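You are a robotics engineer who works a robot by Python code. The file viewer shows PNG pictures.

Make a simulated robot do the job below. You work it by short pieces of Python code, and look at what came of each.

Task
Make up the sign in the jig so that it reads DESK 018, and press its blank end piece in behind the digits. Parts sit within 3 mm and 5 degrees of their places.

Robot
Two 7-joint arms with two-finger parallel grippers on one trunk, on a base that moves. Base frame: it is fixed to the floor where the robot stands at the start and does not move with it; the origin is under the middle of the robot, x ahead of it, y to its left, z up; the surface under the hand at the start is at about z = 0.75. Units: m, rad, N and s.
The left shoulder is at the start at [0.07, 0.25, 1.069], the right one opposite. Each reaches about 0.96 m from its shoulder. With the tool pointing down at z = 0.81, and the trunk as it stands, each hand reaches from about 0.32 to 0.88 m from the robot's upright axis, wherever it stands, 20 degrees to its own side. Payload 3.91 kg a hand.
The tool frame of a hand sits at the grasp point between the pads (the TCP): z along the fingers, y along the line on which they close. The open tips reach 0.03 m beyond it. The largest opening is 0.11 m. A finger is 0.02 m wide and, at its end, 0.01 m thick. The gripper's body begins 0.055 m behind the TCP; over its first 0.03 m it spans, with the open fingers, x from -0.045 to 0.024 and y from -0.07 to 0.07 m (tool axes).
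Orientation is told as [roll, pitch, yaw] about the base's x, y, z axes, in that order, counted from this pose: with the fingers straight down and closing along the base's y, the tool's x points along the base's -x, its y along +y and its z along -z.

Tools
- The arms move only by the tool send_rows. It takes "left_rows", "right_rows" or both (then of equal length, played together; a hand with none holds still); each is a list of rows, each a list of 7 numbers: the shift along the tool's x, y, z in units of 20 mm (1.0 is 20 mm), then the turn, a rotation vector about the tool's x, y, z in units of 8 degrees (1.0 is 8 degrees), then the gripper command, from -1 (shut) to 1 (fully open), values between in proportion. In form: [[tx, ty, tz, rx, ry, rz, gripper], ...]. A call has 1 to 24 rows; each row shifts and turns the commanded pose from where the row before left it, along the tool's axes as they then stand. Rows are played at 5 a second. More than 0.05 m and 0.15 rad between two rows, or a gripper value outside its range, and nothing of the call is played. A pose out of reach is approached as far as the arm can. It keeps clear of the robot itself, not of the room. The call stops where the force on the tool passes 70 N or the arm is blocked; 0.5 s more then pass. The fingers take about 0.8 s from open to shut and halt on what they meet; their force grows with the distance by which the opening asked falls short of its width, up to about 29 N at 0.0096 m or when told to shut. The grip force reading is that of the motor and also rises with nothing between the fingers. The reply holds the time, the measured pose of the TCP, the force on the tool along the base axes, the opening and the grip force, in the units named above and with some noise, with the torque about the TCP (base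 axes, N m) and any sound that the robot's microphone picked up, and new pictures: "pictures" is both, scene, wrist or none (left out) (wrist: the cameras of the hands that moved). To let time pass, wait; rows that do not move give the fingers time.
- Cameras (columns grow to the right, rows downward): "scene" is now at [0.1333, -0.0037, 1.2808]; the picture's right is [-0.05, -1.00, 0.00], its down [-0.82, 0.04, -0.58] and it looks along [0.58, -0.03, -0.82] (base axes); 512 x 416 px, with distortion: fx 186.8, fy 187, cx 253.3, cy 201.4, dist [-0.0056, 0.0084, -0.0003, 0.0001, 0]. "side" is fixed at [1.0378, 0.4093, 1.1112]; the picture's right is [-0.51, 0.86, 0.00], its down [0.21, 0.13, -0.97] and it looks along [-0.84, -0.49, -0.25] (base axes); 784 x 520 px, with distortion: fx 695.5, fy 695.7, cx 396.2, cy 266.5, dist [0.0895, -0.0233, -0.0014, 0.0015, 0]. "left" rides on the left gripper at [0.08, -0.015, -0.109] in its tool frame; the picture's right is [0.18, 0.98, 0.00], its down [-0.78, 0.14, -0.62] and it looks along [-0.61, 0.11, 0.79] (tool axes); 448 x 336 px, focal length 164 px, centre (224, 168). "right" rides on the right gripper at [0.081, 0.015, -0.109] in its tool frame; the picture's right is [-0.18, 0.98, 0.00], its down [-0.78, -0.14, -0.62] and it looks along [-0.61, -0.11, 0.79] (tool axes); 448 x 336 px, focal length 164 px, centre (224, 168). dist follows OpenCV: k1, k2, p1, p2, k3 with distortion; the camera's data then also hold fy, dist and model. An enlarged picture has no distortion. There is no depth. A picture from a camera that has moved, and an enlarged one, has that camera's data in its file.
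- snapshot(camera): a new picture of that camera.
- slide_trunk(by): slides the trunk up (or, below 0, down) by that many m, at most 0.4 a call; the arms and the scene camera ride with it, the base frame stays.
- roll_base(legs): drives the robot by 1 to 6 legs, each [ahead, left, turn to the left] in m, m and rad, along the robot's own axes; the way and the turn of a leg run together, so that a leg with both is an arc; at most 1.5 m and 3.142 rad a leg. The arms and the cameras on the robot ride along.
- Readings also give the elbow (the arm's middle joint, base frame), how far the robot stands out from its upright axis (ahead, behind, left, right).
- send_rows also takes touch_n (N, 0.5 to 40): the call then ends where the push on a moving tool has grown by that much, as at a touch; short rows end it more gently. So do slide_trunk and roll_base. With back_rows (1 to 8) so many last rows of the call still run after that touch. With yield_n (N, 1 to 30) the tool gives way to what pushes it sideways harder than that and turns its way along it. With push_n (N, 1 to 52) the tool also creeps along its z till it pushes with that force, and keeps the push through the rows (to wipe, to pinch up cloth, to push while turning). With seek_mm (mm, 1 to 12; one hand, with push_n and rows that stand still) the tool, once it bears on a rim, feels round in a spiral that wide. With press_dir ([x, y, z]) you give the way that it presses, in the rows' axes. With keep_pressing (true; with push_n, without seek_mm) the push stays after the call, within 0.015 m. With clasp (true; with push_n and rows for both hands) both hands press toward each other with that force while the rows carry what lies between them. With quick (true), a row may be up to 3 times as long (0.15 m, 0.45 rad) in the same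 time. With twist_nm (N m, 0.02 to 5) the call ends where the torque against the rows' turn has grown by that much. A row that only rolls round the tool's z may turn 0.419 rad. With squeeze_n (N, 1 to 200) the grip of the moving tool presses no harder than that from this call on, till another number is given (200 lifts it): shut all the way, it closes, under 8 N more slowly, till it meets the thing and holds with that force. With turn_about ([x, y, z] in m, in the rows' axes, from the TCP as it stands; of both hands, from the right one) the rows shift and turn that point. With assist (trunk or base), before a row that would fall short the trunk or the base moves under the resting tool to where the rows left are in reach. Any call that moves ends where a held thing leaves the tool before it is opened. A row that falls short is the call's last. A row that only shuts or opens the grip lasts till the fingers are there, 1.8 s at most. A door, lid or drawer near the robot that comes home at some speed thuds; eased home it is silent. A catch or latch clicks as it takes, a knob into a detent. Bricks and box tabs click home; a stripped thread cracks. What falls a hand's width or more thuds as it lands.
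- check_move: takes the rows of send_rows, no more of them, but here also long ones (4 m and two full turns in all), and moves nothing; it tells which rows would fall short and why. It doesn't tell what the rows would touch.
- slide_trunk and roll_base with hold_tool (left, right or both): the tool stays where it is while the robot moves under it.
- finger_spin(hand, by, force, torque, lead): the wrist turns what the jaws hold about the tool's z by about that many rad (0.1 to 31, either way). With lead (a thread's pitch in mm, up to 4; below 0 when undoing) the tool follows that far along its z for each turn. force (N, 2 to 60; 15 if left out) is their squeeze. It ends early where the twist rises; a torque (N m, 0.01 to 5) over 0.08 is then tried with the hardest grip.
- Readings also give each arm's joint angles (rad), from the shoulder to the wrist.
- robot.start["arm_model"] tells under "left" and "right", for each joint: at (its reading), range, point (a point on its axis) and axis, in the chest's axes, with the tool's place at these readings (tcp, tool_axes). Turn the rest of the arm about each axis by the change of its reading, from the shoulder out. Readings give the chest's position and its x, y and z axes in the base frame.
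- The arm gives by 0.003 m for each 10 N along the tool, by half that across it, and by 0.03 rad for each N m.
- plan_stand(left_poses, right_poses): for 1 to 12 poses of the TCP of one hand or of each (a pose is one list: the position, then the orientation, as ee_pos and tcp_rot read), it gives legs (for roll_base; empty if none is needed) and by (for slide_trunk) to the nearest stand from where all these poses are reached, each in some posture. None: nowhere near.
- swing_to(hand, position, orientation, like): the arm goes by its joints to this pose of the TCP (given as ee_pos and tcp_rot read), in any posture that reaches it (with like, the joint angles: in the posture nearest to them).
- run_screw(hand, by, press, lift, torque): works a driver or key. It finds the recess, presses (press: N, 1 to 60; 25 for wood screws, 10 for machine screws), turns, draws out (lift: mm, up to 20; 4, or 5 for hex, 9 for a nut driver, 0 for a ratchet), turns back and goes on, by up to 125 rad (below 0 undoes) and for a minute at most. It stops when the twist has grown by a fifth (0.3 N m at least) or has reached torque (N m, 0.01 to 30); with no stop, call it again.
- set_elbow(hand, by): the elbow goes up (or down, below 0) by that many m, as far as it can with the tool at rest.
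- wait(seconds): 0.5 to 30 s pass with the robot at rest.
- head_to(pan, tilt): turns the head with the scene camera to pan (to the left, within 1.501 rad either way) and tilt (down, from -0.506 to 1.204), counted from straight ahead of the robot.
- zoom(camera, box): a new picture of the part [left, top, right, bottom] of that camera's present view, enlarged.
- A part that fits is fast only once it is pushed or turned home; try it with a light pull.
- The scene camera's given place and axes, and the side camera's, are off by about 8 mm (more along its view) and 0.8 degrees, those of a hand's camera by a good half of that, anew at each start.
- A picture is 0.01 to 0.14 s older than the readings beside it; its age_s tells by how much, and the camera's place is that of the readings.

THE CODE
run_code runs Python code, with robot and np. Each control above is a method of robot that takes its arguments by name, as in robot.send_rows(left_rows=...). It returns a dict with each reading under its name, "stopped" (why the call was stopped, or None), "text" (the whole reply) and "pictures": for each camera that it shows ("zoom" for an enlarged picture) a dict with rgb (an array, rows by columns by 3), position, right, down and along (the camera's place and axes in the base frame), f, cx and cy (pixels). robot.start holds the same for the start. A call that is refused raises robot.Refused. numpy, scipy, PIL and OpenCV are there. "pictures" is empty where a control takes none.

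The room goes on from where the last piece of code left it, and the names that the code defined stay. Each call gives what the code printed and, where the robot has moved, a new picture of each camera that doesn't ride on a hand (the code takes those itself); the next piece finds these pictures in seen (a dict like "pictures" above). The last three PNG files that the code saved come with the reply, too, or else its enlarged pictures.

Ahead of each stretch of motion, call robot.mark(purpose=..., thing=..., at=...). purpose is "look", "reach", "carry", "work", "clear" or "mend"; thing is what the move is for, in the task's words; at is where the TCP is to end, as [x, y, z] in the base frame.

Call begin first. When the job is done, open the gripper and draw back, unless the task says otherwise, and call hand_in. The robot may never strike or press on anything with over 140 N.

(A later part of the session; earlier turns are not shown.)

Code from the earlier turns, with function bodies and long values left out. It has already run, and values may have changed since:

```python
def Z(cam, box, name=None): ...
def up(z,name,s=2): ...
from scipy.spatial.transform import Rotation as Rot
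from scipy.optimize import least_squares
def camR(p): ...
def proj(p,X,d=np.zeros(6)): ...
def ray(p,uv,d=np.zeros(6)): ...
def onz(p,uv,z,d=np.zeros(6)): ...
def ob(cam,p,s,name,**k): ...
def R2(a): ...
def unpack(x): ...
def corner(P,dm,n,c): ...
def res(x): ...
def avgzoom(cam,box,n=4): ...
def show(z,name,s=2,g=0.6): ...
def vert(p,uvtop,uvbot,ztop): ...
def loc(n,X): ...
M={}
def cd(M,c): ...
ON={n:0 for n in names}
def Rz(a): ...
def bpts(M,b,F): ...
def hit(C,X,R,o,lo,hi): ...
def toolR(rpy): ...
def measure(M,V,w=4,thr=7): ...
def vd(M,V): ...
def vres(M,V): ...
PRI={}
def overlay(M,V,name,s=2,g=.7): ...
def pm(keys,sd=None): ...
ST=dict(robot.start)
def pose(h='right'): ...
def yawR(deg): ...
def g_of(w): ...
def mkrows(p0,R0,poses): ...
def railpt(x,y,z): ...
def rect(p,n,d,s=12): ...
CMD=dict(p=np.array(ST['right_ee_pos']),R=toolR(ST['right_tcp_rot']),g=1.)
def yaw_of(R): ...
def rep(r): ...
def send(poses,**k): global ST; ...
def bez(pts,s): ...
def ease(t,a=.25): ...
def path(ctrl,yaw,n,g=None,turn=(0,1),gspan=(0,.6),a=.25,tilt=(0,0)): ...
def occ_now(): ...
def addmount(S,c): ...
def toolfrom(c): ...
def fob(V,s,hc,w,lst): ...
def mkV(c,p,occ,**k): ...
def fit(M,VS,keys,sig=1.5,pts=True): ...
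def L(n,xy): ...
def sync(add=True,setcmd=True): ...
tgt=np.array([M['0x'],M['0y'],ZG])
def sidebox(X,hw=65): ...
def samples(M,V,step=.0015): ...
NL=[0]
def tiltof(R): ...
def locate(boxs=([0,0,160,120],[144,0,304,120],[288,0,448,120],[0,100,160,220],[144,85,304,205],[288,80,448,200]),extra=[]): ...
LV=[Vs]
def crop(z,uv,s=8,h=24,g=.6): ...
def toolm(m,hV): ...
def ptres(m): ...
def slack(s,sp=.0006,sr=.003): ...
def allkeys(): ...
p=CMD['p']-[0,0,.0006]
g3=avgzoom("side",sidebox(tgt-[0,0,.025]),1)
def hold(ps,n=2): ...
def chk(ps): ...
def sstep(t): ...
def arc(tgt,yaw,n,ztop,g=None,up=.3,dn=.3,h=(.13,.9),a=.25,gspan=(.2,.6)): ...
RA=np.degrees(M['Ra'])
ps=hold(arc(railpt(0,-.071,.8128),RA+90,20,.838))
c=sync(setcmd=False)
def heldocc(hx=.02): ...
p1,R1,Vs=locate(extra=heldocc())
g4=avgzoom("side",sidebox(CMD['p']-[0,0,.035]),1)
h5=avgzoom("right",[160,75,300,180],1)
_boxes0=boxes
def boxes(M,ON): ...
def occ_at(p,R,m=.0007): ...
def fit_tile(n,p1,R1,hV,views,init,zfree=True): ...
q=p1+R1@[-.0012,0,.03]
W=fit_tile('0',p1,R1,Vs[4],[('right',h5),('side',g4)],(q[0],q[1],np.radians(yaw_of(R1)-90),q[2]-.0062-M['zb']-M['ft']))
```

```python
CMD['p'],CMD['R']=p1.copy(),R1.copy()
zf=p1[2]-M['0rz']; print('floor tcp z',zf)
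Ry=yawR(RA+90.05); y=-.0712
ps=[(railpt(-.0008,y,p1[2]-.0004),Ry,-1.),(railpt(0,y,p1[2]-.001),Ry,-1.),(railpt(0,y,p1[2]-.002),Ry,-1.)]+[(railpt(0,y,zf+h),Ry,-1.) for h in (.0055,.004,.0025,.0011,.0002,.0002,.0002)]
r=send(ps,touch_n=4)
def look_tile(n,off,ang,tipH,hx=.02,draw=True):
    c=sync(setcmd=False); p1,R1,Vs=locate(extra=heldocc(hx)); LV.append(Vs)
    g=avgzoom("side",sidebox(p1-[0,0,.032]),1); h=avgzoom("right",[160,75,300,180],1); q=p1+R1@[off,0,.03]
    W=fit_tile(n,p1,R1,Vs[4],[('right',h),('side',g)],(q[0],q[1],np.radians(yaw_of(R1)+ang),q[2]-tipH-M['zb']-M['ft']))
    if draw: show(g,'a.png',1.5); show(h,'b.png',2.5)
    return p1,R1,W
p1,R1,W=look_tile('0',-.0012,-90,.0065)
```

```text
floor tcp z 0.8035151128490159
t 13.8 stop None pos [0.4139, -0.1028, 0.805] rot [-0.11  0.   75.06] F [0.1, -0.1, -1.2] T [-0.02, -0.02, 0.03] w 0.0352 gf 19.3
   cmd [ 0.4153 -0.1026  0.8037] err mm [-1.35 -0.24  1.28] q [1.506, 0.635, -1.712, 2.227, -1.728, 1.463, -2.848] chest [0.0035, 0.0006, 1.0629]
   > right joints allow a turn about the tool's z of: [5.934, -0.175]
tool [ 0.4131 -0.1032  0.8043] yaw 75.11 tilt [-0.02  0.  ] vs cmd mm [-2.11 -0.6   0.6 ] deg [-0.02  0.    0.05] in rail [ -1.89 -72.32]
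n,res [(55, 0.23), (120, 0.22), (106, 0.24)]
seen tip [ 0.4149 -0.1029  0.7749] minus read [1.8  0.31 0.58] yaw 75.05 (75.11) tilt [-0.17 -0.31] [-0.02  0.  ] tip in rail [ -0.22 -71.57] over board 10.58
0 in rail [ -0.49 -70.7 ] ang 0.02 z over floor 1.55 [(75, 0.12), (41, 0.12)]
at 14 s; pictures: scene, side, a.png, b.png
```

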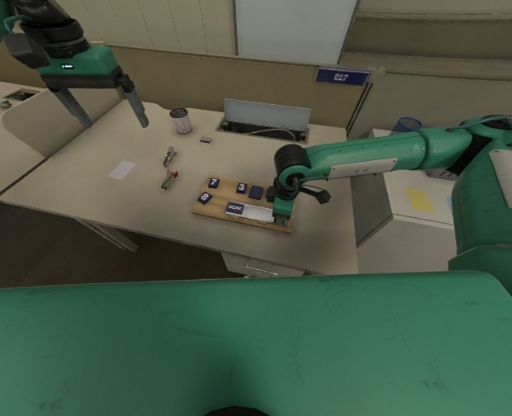

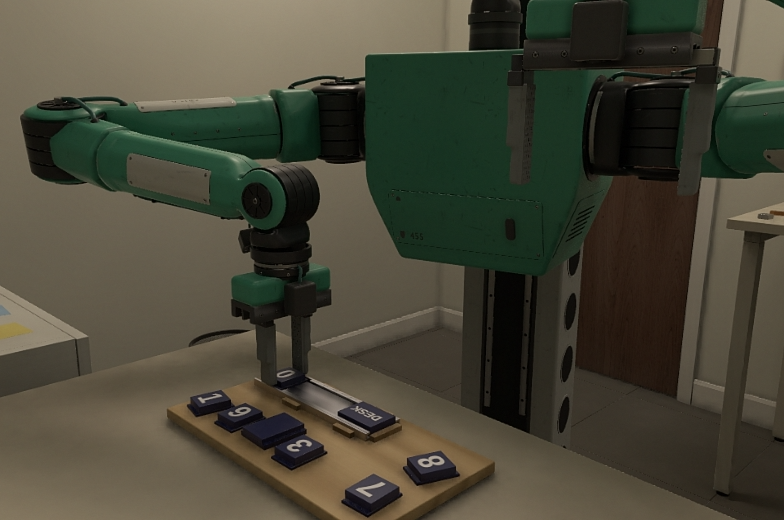

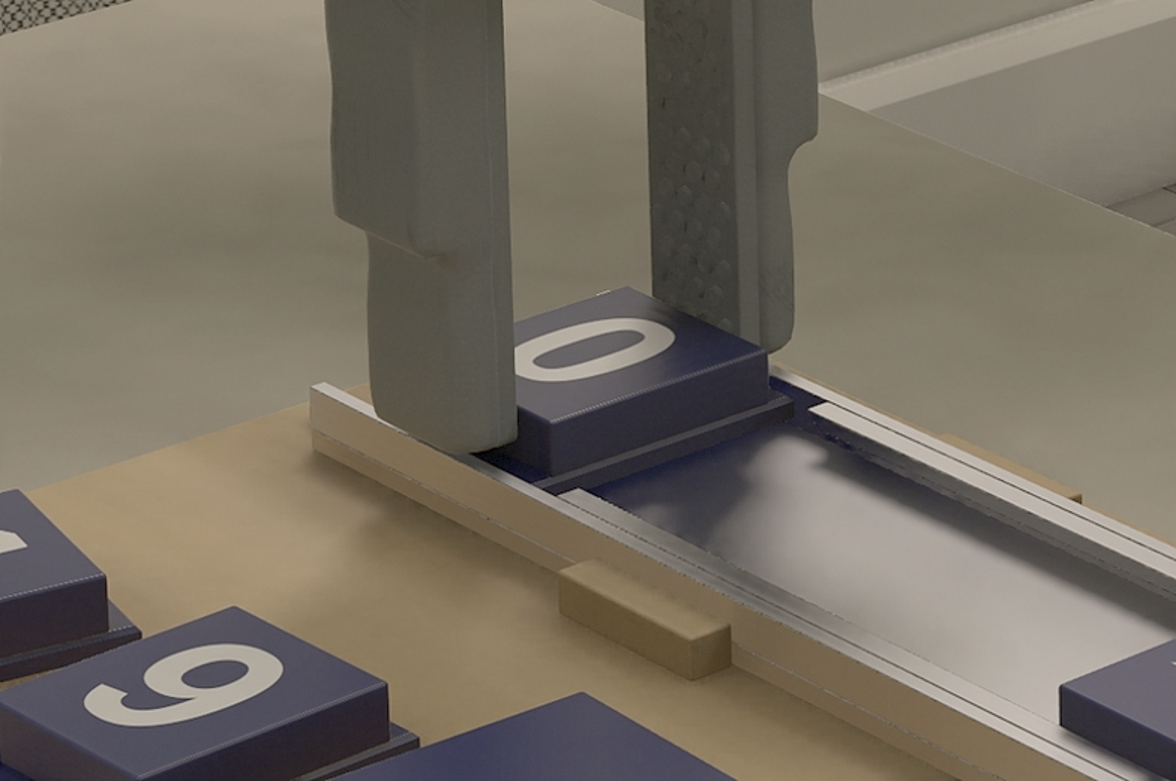

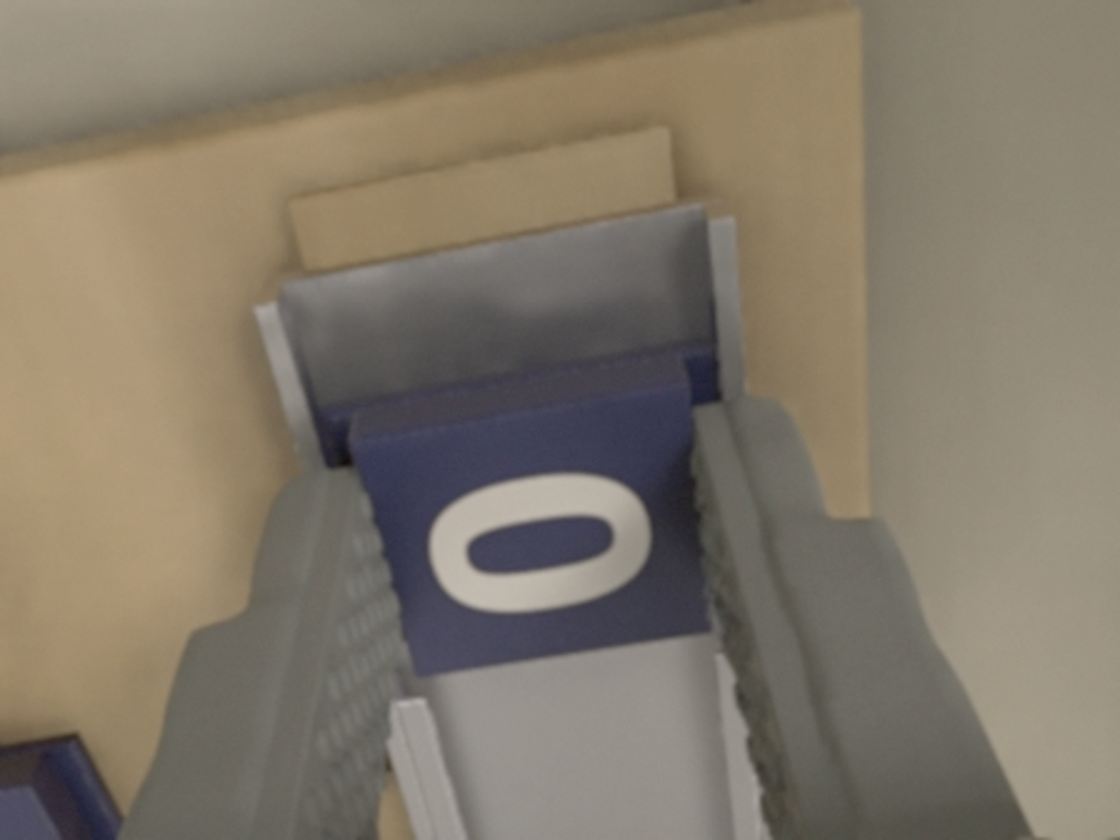

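```python
CMD['p'],CMD['R']=p1.copy(),R1.copy()
yD=L('R',[M['Dx'],M['Dy']])[1]/1000-M['du']/2; print('desk edge',yD)
def slide(n,yend,dz,dx,yaw,fast=.008):
    t=L('R',[M[n+'rx'],M[n+'ry']])/1000; c=L('R',CMD['p'])/1000; z=CMD['p'][2]; T=yend-t[1]; Ry=yawR(yaw)
    entry=M['ly']-(t[1]+M['fu']/2)
    s=[.0003,.0012,.003]
    while s[-1]<entry+.002: s.append(s[-1]+.0025)
    tail=[T-.008,T-.0045,T-.0022,T-.0008,T,T]
    k=max(1,int(np.ceil((tail[0]-s[-1])/fast))); s+=list(np.linspace(s[-1],tail[0],k+1)[1:])+tail[1:]
    return [(railpt(c[0]+dx*min(1,(i+1)/2),c[1]+v,z-dz*min(1,(i+1)/1.5)),Ry,-1.) for i,v in enumerate(s)]
ps=slide('0',yD-M['fu']/2,.0013,.0003,RA+90.05); print(len(ps))
robot.mark(purpose="work",thing="digit tile 0",at=[float(v) for v in ps[-1][0]])
r=send(ps,touch_n=7)
p1,R1,W=look_tile('0',-.0010,-90,.0065)
```

```text
desk edge 0.0484559089480908
22
t 19.6 stop None pos [0.4424, -0.003, 0.8039] rot [ 0.34  0.17 75.23] F [-0.9, -0.5, -0.8] T [0.05, 0.05, 0.01] w 0.0352 gf 19.0
   cmd [ 0.4418 -0.003   0.8036] err mm [ 0.59 -0.02  0.31] q [1.492, 0.363, -1.677, 2.005, -1.691, 1.48, -2.801] chest [0.0038, 0.001, 1.0629]
   > right joints allow a turn about the tool's z of: [5.934, -0.175]
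tool [ 0.4412 -0.0055  0.8051] yaw 75.15 tilt [-0.08  0.53] vs cmd mm [-0.64 -2.56  1.51] deg [-0.08  0.53  0.08] in rail [-0.05 29.22]
n,res [(53, 0.46), (356, 0.52), (110, 0.35), (217, 0.53)]
seen tip [ 0.4416 -0.0039  0.7742] minus read [ 0.71  1.72 -0.87] yaw 75.14 (75.15) tilt [-0.05 -0.36] [-0.08  0.53] tip in rail [-0.07 30.95] over board 9.92
0 in rail [-0.5  31.88] ang -0.28 z over floor 1.49 [(38, 0.2), (20, 0.13)]
at 20 s; pictures: scene, side, a.png, b.png
```

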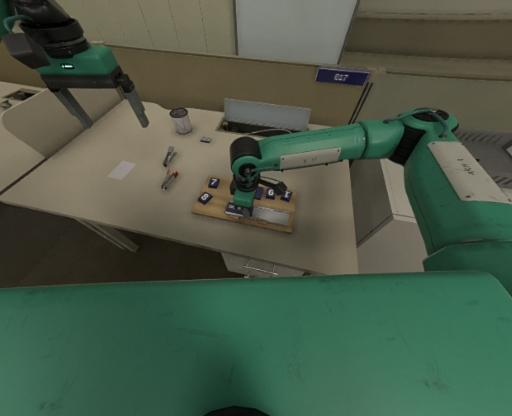

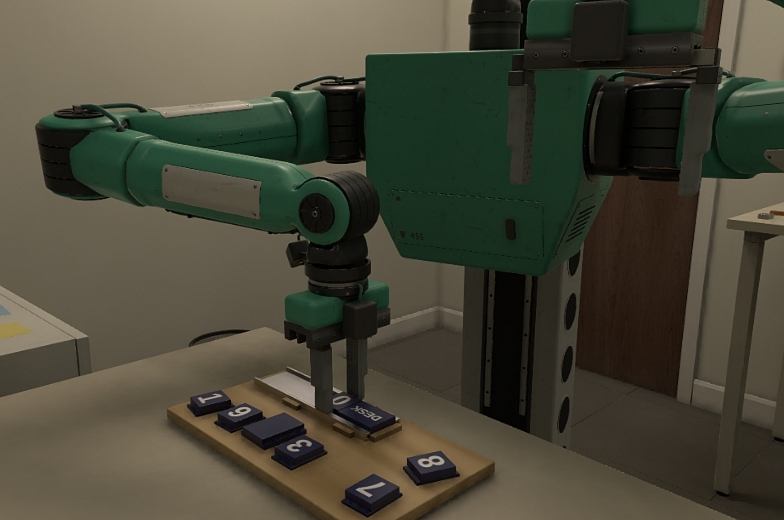

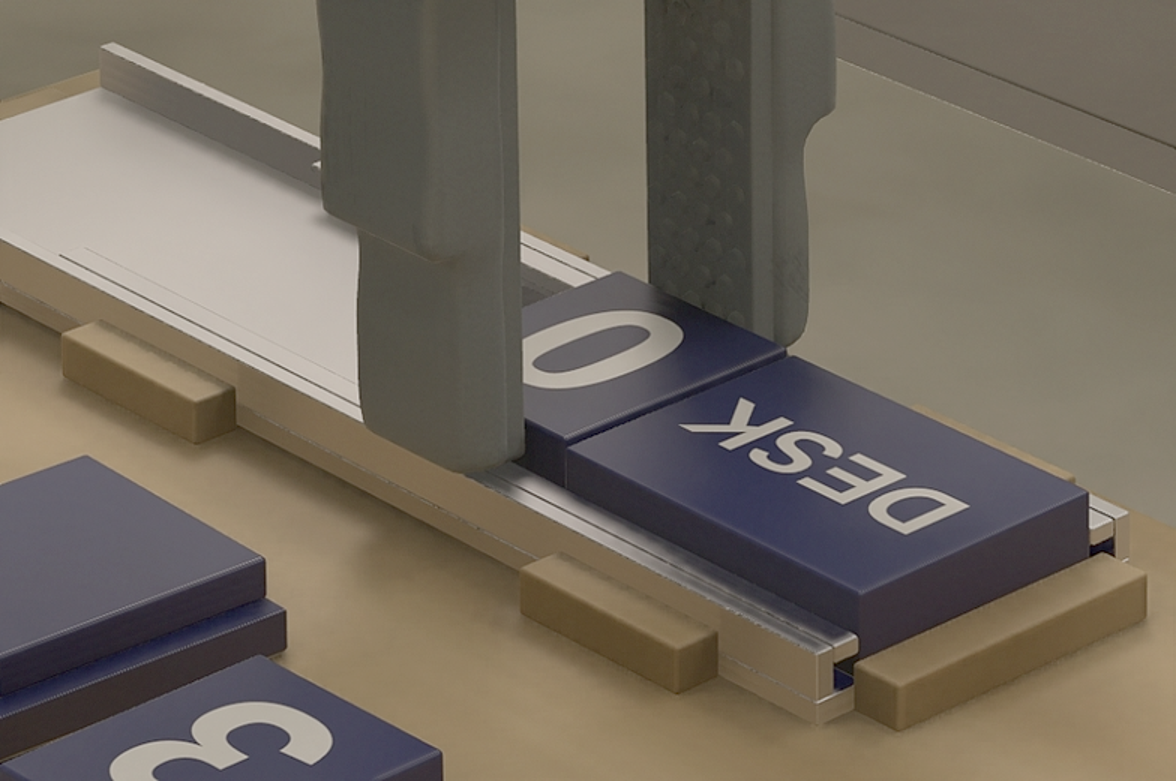

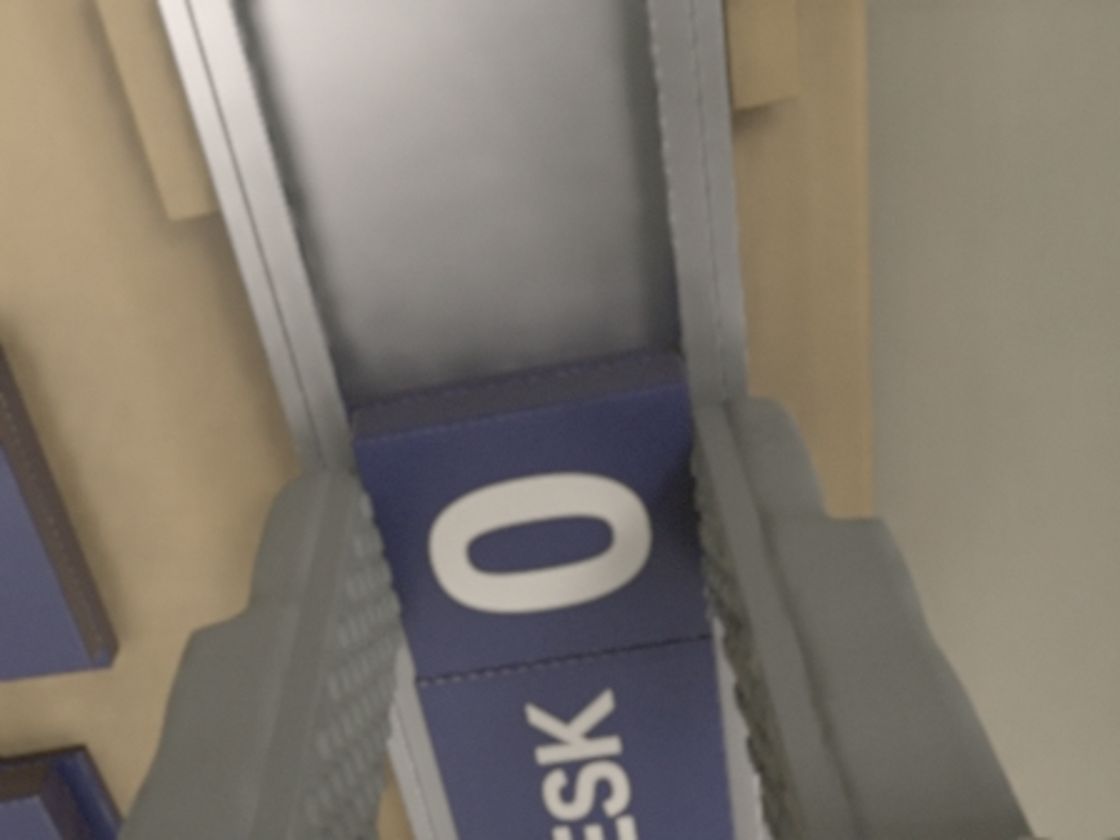

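```python
CMD['p'],CMD['R']=p1.copy(),yawR(yaw_of(R1))
c=L('R',p1)/1000; q=railpt(c[0],c[1]+.0009,p1[2]-.0006); Ry=CMD['R']; go=g_of(.047)
r=send([(q,Ry,-1.),(q,Ry,-1.)])
robot.mark(purpose="clear",thing="digit tile 0",at=[float(v) for v in q])
r=send([(q,Ry,go),(q,Ry,go)])
assert r['right_grip_width']>.04
tgt=np.array([M['1x'],M['1y'],M['zb']+.011+.03+.002])
robot.mark(purpose="reach",thing="digit tile 1",at=[float(v) for v in tgt-[0,0,.006]])
ps=hold(arc(tgt,np.degrees(M['1a'])+90,14,.832,up=.35,dn=.4,h=(.1,.85)),1)
r=send(ps)
ON['0']=1; q=railpt(0,yD-M['fu']/2,0); M.update({'0rx':q[0],'0ry':q[1],'0ra':M['Ra'],'0rz':0.})
c=sync(setcmd=False); p1,R1,Vs=locate(); LV.append(Vs); print(L('1',p1+R1[:,2]*.03))
g=avgzoom("side",sidebox(p1-[0,0,.032]),1); show(g,'a.png',1.5); overlay(M,Vs[4],'b.png',2.5)
print([ (proj(g,p1+R1@[sx*M['fw'],sy*(ST['right_grip_width']/2+M['fo']),M['fz']],cd(M,'side'))[0]*1.5).round(1) for sx in(-1,1) for sy in (-1,1)])
gr=avgzoom("side",[250,350,410,456],1); overlay(M,mkV('side',gr,[]),'c.png',2)
```

```text
t 20.1 stop None pos [0.4413, -0.0039, 0.8029] rot [ 0.4   0.23 75.11] F [0.0, -1.4, 0.0] T [-0.03, -0.01, -0.01] w 0.0352 gf 19.5
   cmd [ 0.4416 -0.003   0.8036] err mm [-0.34 -0.93 -0.73] q [1.491, 0.36, -1.677, 2.004, -1.691, 1.48, -2.8] chest [0.0037, 0.001, 1.0629]
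   > right joints allow a turn about the tool's z of: [5.934, -0.175]
t 20.9 stop None pos [0.441, -0.0015, 0.8029] rot [ 0.57 -0.23 75.11] F [0.2, -0.1, 0.1] T [-0.03, 0.0, 0.0] w 0.0469 gf 0.0
   cmd [ 0.4416 -0.003   0.8036] err mm [-0.64  1.47 -0.73] q [1.489, 0.363, -1.676, 2.005, -1.693, 1.475, -2.801] chest [0.0037, 0.001, 1.0629]
   > right joints allow a turn about the tool's z of: [5.934, -0.175]
t 24.2 stop None pos [0.5042, -0.1373, 0.8043] rot [ 0.4  0.  64. ] F [-0.2, 0.9, -0.3] T [0.01, 0.02, 0.01] w 0.0469 gf 0.1
   cmd [ 0.5031 -0.1368  0.8073] err mm [ 1.07 -0.46 -3.01] q [1.503, 0.688, -1.676, 1.997, -1.677, 1.456, -2.941] chest [0.0037, 0.0004, 1.0634]
   > right joints allow a turn about the tool's z of: [5.934, 0.0]
tool [ 0.5032 -0.1369  0.8044] yaw 64.04 tilt [0.14 0.41] vs cmd mm [ 0.03 -0.05 -2.89] deg [0.15 0.41 0.28] in rail [ 93.8  -81.63]
n,res [(13, 0.72), (118, 0.27), (72, 0.27), (144, 0.31)]
seen tip [ 0.503  -0.1355  0.7757] minus read [0.09 1.31 1.32] yaw 64.16 (64.04) tilt [-0.01  0.04] [0.14 0.41] tip in rail [ 93.32 -80.33] over board 11.43
[-0.6719  1.1568]
[array([412.9, 462.7]), array([793.1, 371.5]), array([362.1, 406.4]), array([736.6, 318.8])]
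at 24 s; pictures: scene, side, a.png, b.png, c.png
```

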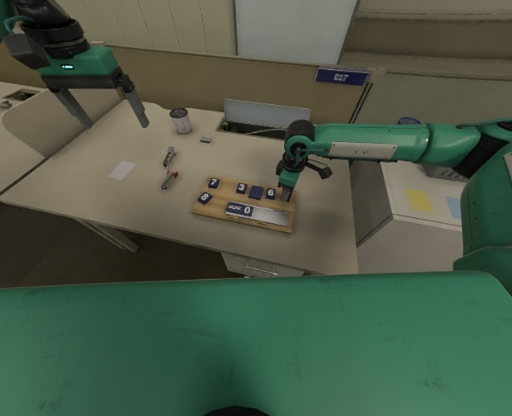

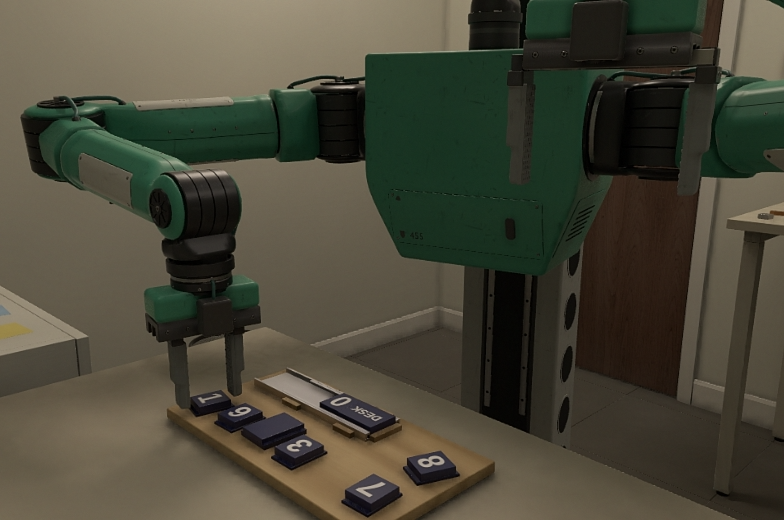

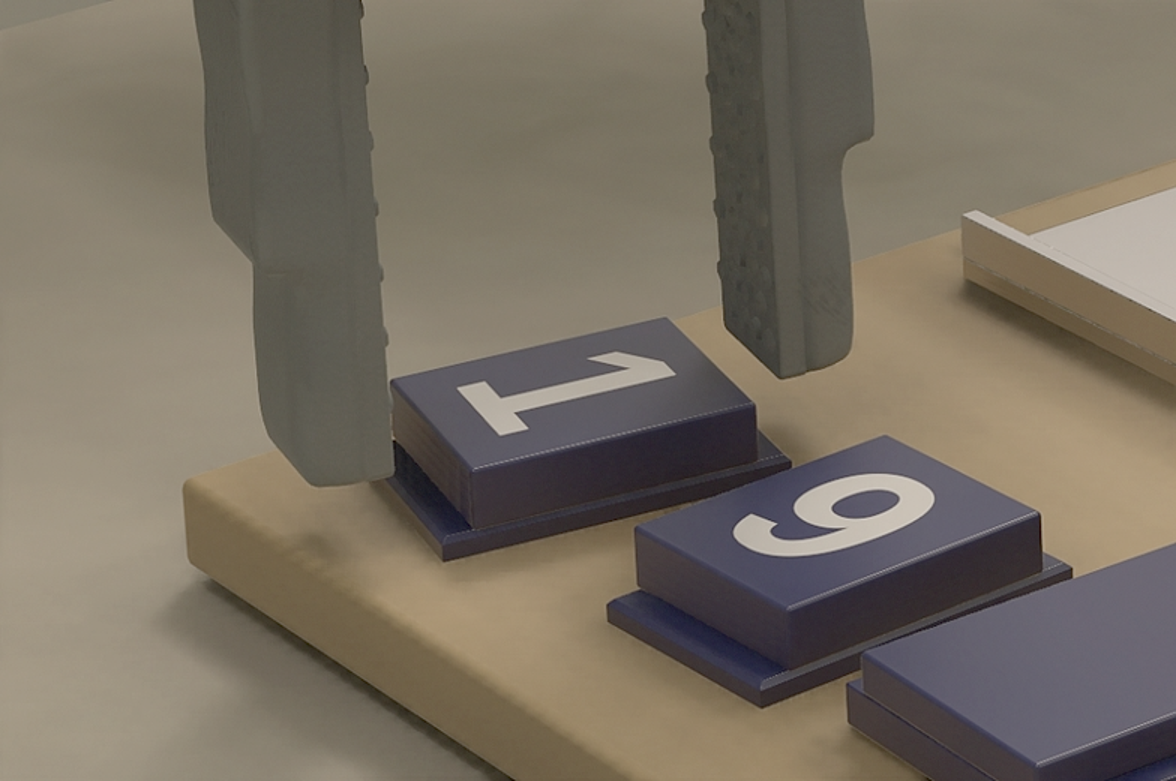

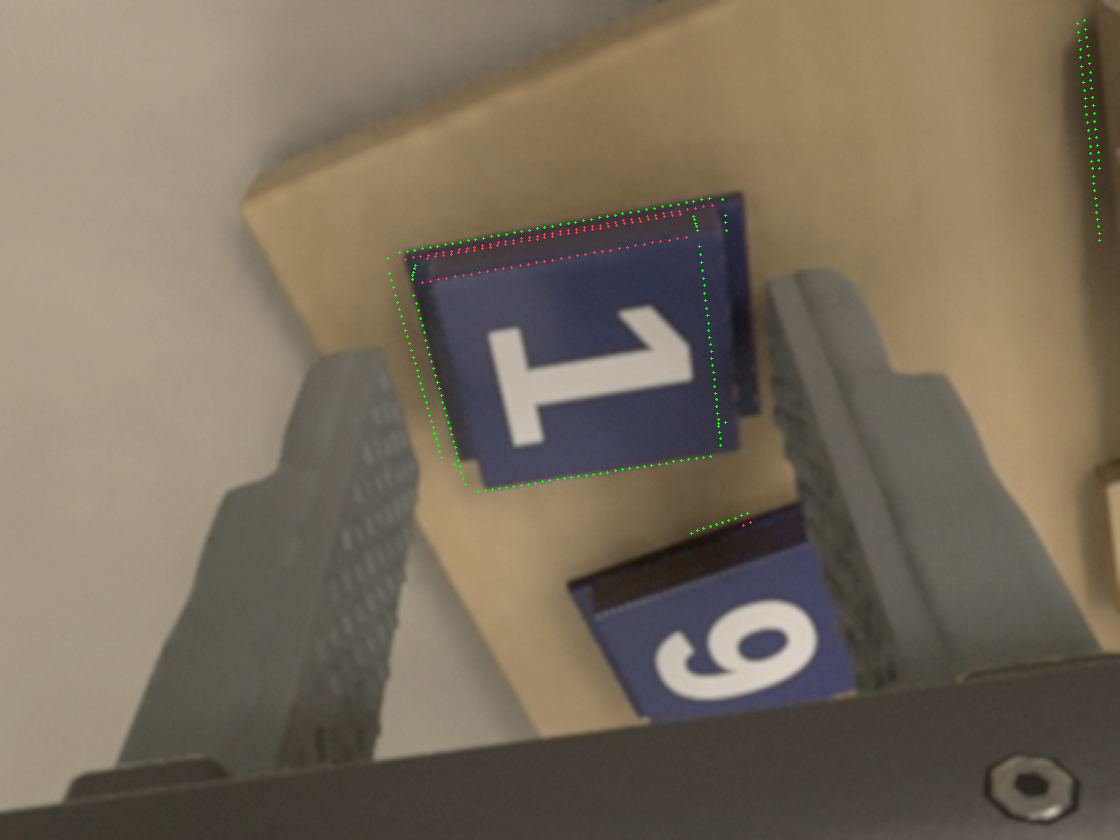

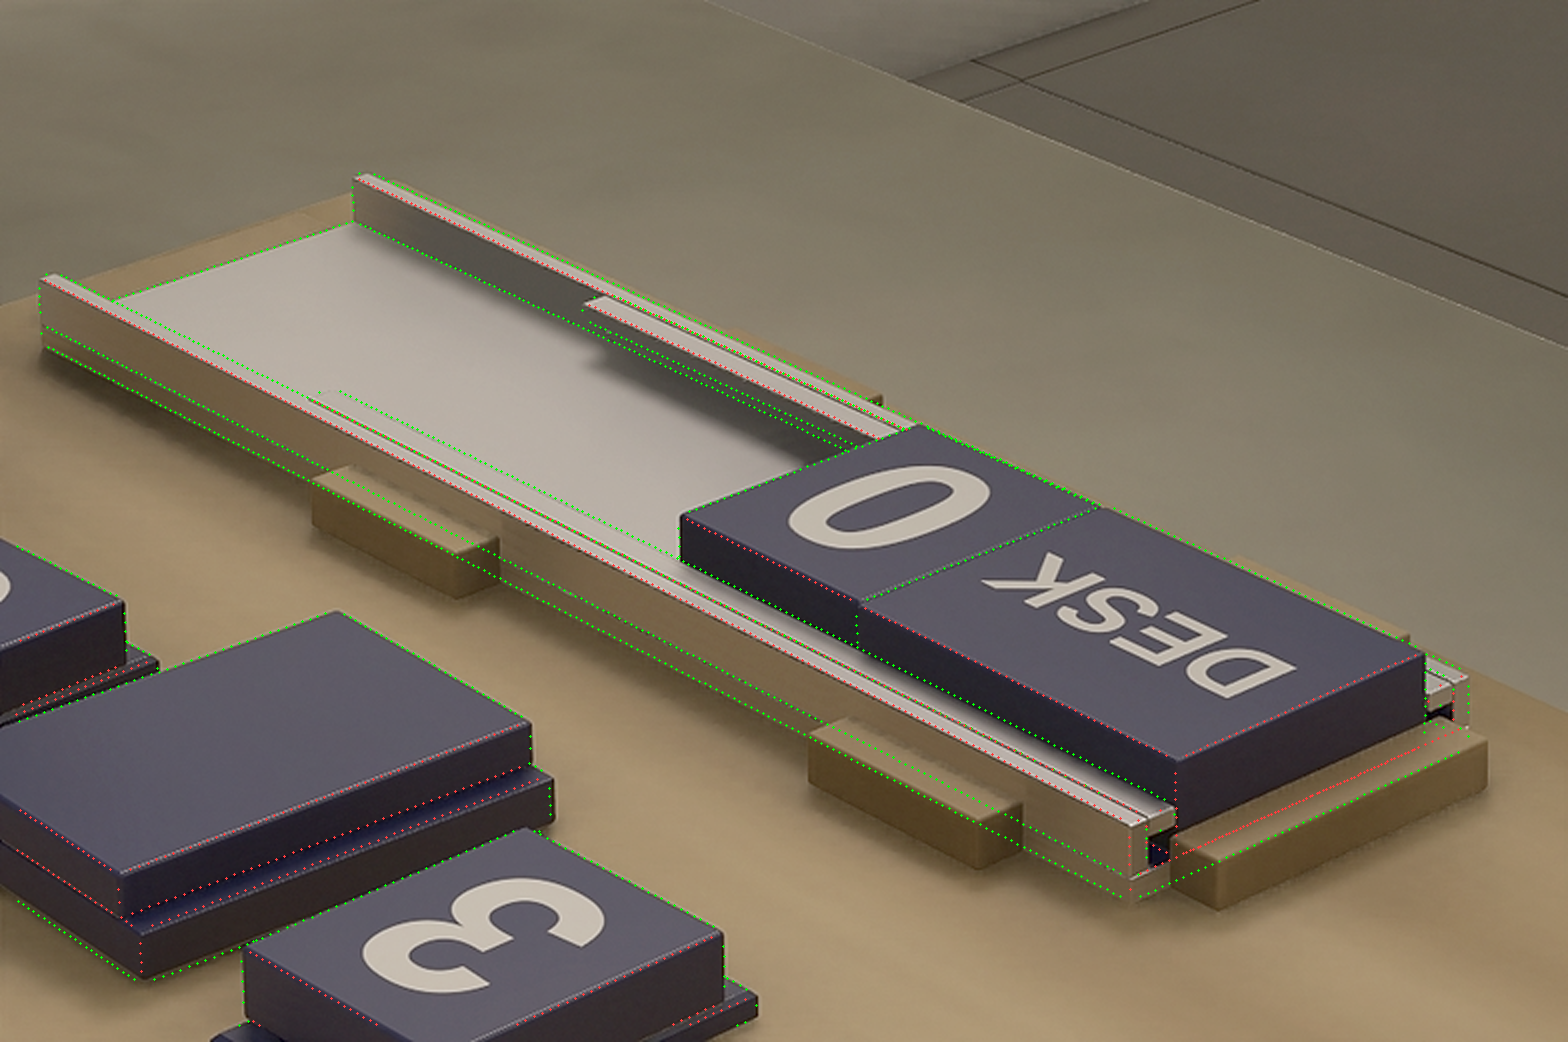

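```python
def relocate(Vs):
    s=Vs[0]['slack']; ks=[s+'s%d'%i for i in range(6)]
    for i,k in enumerate(ks): PRI[k]=(0,.0015 if i<3 else .007)
    for w_,only in ((16,'703618BD'),(9,'703618BD'),(4,None),(2.5,None)):
        for V in Vs: V['only']=only; measure(M,V,w_)
        sd=fit(M,Vs,ks,pts=False,sig=.7 if only else 1.5)
    p,R=toolfrom(Vs[0]['p']); p1,R1=toolm(M,Vs[0]); tip0,tip1=p+R[:,2]*.03,p1+R1[:,2]*.03
    print('n,res',[(len(vres(M,V)),round(float(np.median(np.abs(vres(M,V)))),2)) for V in Vs if V['G']])
    print('seen tip',tip1,'minus read',((tip1-tip0)*1000).round(2),'tcp-cmd',((p1-CMD['p'])*1000).round(2),'yaw %.2f (%.2f)'%(yaw_of(R1),yaw_of(R)),'tilt',tiltof(R1).round(2),tiltof(R).round(2),'tip in rail',L('R',tip1).round(2),'over board %.2f'%((tip1[2]-M['zb'])*1000))
    return p1,R1,Vs
def locate(boxs=([0,0,160,120],[144,0,304,120],[288,0,448,120],[0,100,160,220],[144,85,304,205],[288,80,448,200]),extra=[]):
    NL[0]+=1; s=slack('L%d'%NL[0]); oc=occ_now()+extra
    return relocate([mkV('right',avgzoom('right',b,1),oc,slack=s) for b in boxs])
def fingpx(g,p1,R1,s=1.5): print([ (proj(g,p1+R1@[sx*M['fw'],sy*(ST['right_grip_width']/2+M['fo']),M['fz']],cd(M,'side'))[0]*s).round(1) for sx in(-1,1) for sy in (-1,1)])
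p1,R1,Vs=relocate(Vs); print(L('1',p1+R1[:,2]*.03)); fingpx(g,p1,R1); overlay(M,Vs[4],'b.png',2.5)
```

```text
n,res [(21, 0.46), (118, 0.3), (78, 0.18), (138, 0.36)]
seen tip [ 0.5031 -0.1354  0.7758] minus read [0.12 1.42 1.42] tcp-cmd [-0.06  1.49 -1.47] yaw 64.23 (64.04) tilt [-0.09  0.  ] [0.14 0.41] tip in rail [ 93.32 -80.21] over board 11.53
[-0.6934  1.269 ]
[array([413.5, 462.2]), array([793.5, 371.3]), array([362.5, 405.8]), array([736.9, 318.4])]
at 24 s; pictures: b.png
```

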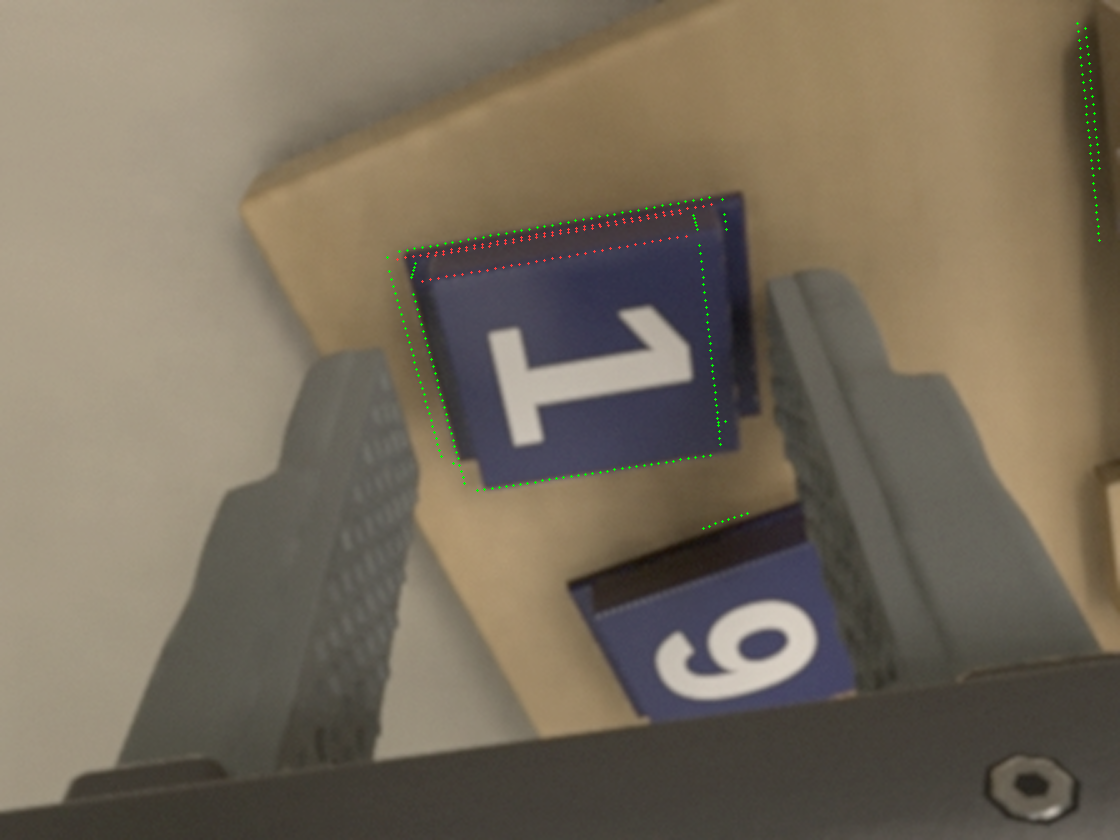

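```python
def fit(M,VS,keys,sig=1.5,pts=True,rs=.6):
    M0=dict(M)
    def f(x):
        m=dict(M); m.update(zip(keys,x)); r=np.concatenate([vres(m,V) for V in VS])
        r=np.sign(r)*np.sqrt(np.log1p((r/rs)**2))*rs/sig
        return np.r_[r,ptres(m)/1. if pts else [],[(m[k]-PRI[k][0])/PRI[k][1] if k in PRI else (m[k]-M0[k])/.02 for k in keys]]
    s=least_squares(f,[M[k] for k in keys],x_scale=.001,max_nfev=25); M.update(zip(keys,s.x))
    return dict(zip(keys,np.sqrt(np.diag(np.linalg.inv(s.jac.T@s.jac)))))
def relocate(Vs):
    s=Vs[0]['slack']; ks=[s+'s%d'%i for i in range(6)]
    for i,k in enumerate(ks): PRI[k]=(0,.0015 if i<3 else .007)
    for w_,only,rs in ((16,'703618BD',10),(8,'703618BD',3),(4,None,.6),(2.5,None,.6)):
        for V in Vs: V['only']=only; measure(M,V,w_)
        sd=fit(M,Vs,ks,pts=False,sig=3 if only else 1.5,rs=rs)
    p,R=toolfrom(Vs[0]['p']); p1,R1=toolm(M,Vs[0]); tip0,tip1=p+R[:,2]*.03,p1+R1[:,2]*.03
    print('n,res',[(len(vres(M,V)),round(float(np.median(np.abs(vres(M,V)))),2)) for V in Vs if V['G']])
    print('seen tip',tip1,'minus read',((tip1-tip0)*1000).round(2),'tcp-cmd',((p1-CMD['p'])*1000).round(2),'yaw %.2f (%.2f)'%(yaw_of(R1),yaw_of(R)),'tilt',tiltof(R1).round(2),tiltof(R).round(2),'tip in rail',L('R',tip1).round(2),'over board %.2f'%((tip1[2]-M['zb'])*1000))
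    return p1,R1,Vs
p1,R1,Vs=relocate(Vs); print(L('1',p1+R1[:,2]*.03)); fingpx(g,p1,R1); overlay(M,Vs[4],'b.png',2.5)
```

```text
n,res [(21, 0.22), (128, 0.15), (104, 0.15), (198, 0.19)]
seen tip [ 0.5053 -0.1364  0.7757] minus read [2.35 0.42 1.27] tcp-cmd [ 2.27  0.49 -1.62] yaw 64.05 (64.04) tilt [-0.09  0.2 ] [0.14 0.41] tip in rail [ 95.73 -80.6 ] over board 11.38
[1.7505 1.3582]
[array([393.3, 468.9]), array([775. , 376.9]), array([343.1, 411.9]), array([719.1, 323.5])]
at 24 s; pictures: b.png
```

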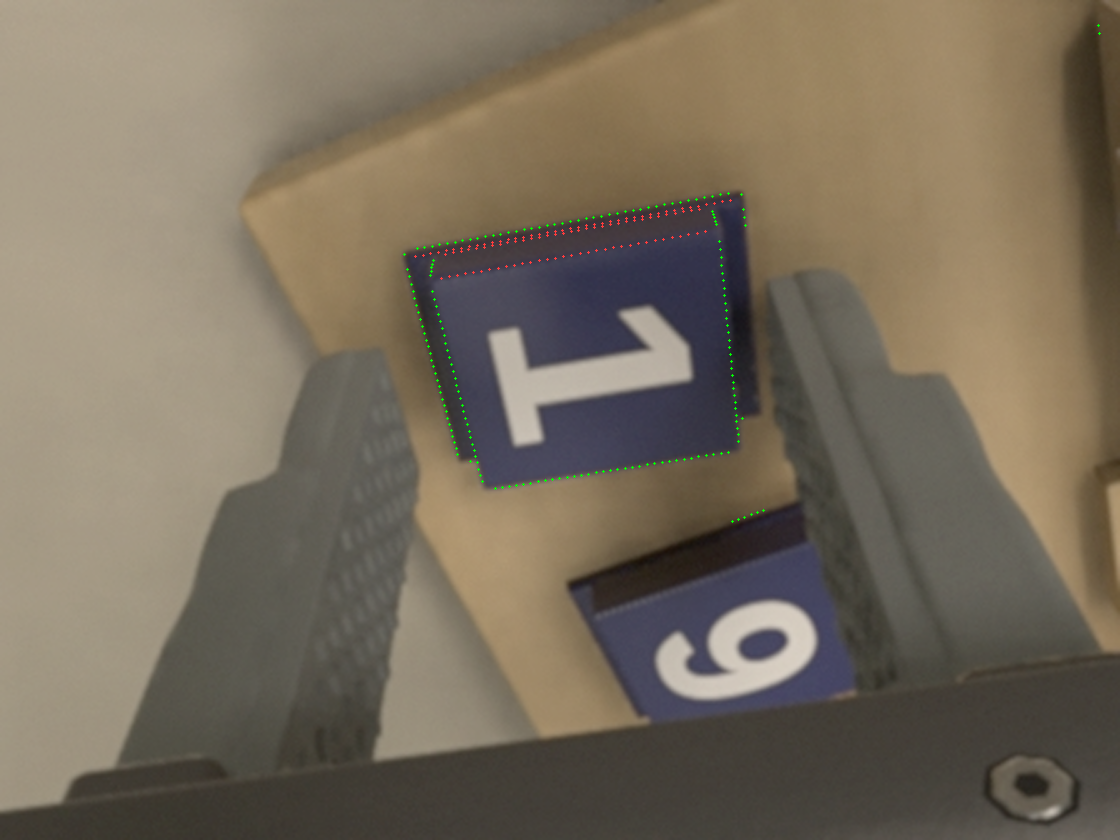

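```python
CMD['p'],CMD['R']=p1.copy(),R1.copy()
tgt=np.array([M['1x'],M['1y'],p1[2]-.0043])
r=send(hold(path([tgt],np.degrees(M['1a'])+90,3),1))
p1,R1,Vs=locate(); LV.append(Vs); d=L('1',p1+R1[:,2]*.03); print(d)
hb=p1[2]-.03-M['zb']
if .0062<hb<.0079 and abs(d[0])<2:
    r=send([(CMD['p'],CMD['R'],-1.)],squeeze_n=20)
    c=sync(setcmd=False); p1,R1,Vs=locate(); LV.append(Vs); d=L('1',p1+R1[:,2]*.03); print(d)
g=avgzoom("side",sidebox(p1-[0,0,.032]),1); show(g,'a.png',1.5); fingpx(g,p1,R1); overlay(M,Vs[4],'b.png',2.5)
```

```text
t 25.1 stop None pos [0.5021, -0.1375, 0.8013] rot [ 0.06 -0.11 63.48] F [-0.2, -0.3, 0.3] T [0.02, 0.0, 0.03] w 0.0469 gf 0.0
   cmd [ 0.5031 -0.1368  0.8014] err mm [-1.03 -0.66 -0.1 ] q [1.497, 0.691, -1.679, 2.005, -1.691, 1.452, -2.925] chest [0.0037, 0.0004, 1.0634]
   > right joints allow a turn about the tool's z of: [5.934, 0.0]
n,res [(11, 0.27), (122, 0.17), (85, 0.18), (189, 0.19)]
seen tip [ 0.5034 -0.137   0.7726] minus read [1.06 0.18 1.75] tcp-cmd [ 0.18 -0.08  1.23] yaw 63.56 (63.58) tilt [-0.14 -0.12] [0.04 0.07] tip in rail [ 94.02 -81.67] over board 8.32
[ 0.2763 -0.0279]
[array([413. , 460.6]), array([790.1, 372.5]), array([364.7, 404.1]), array([736.1, 319.5])]
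at 25 s; pictures: scene, side, a.png, b.png
```

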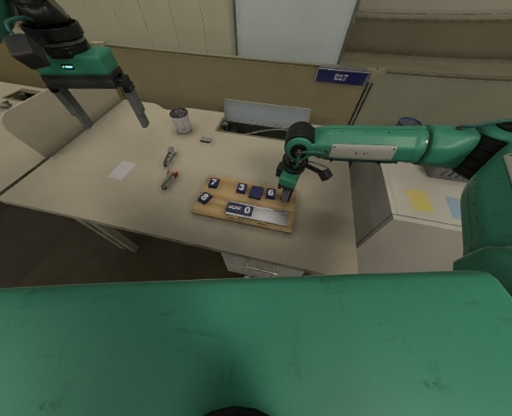

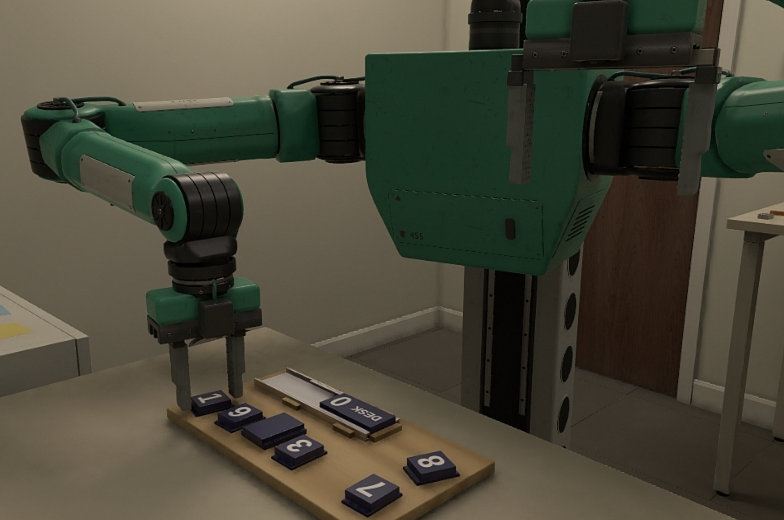

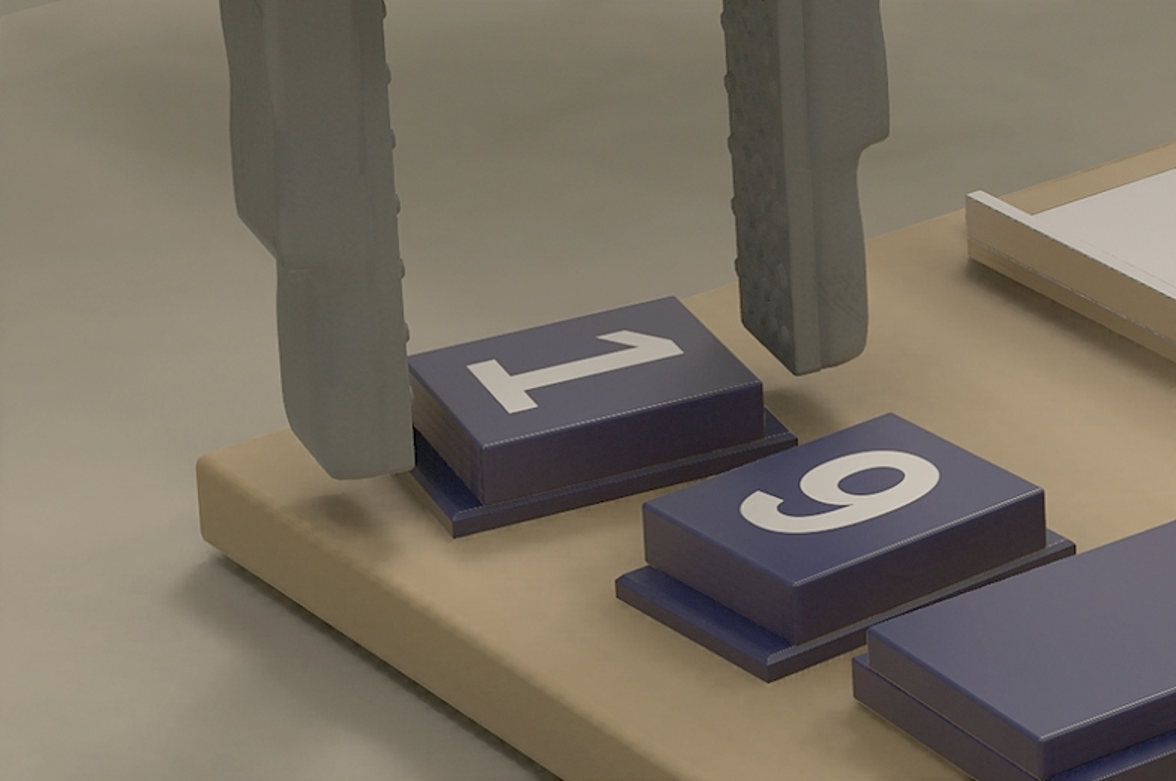

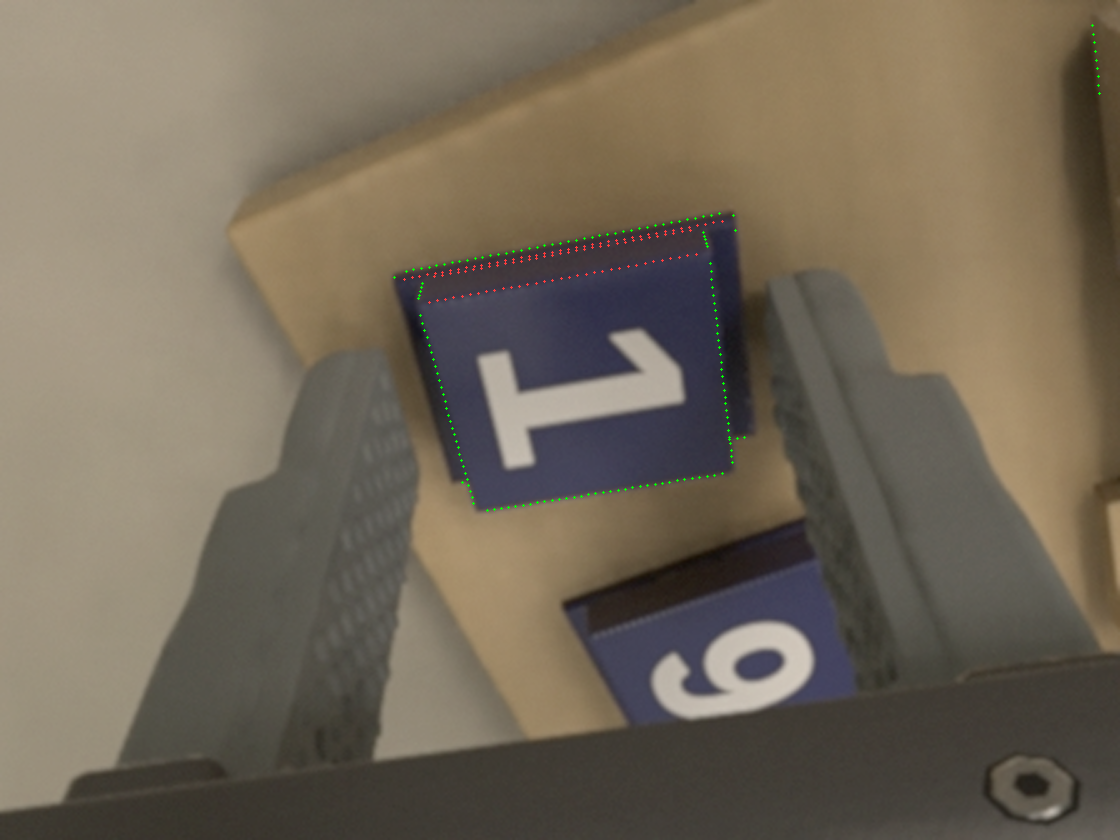

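```python
PEND=[(mkV('side',g,occ_now()),Vs,.0469,[(-1,-1,(414,470)),(-1,1,(795,377)),(1,1,(742,322))])]
p=CMD['p']-[0,0,.0005]
r=send([(p,CMD['R'],g_of(.043)),(p,CMD['R'],-1.)],squeeze_n=20)
c=sync(setcmd=False); p1,R1,Vs=locate(); d=L('1',p1+R1[:,2]*.03); print(d)
g=avgzoom("side",sidebox(p1-[0,0,.032]),1); show(g,'a.png',1.5); fingpx(g,p1,R1); overlay(M,Vs[4],'b.png',2.5)
```

```text
t 26.3 stop None pos [0.5024, -0.1373, 0.8007] rot [ 0.11  0.11 63.6 ] F [-0.2, 0.4, -0.9] T [0.0, -0.02, 0.01] w 0.0354 gf 17.2
   cmd [ 0.5031 -0.1368  0.8009] err mm [-0.73 -0.46 -0.2 ] q [1.496, 0.689, -1.681, 2.005, -1.691, 1.452, -2.925] chest [0.0037, 0.0005, 1.0634]
   > right joints allow a turn about the tool's z of: [5.934, 0.0]
tool [ 0.5019 -0.1368  0.7994] yaw 63.54 tilt [0.01 0.18] vs cmd mm [-1.27  0.03 -1.47] deg [ 0.01  0.18 -0.22] in rail [ 92.51 -81.9 ]
n,res [(9, 0.1), (121, 0.16), (60, 0.17), (200, 0.17)]
seen tip [ 0.5026 -0.1369  0.7708] minus read [ 0.88 -0.1   1.39] tcp-cmd [-0.4  -0.14 -0.08] yaw 63.36 (63.54) tilt [0.14 0.17] [0.01 0.18] tip in rail [ 93.3  -81.78] over board 6.50
[-0.4044 -0.2751]
[array([456.2, 453.1]), array([742.6, 384.5]), array([407.6, 397.1]), array([689.7, 331.1])]
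at 26 s; pictures: scene, side, a.png, b.png
```

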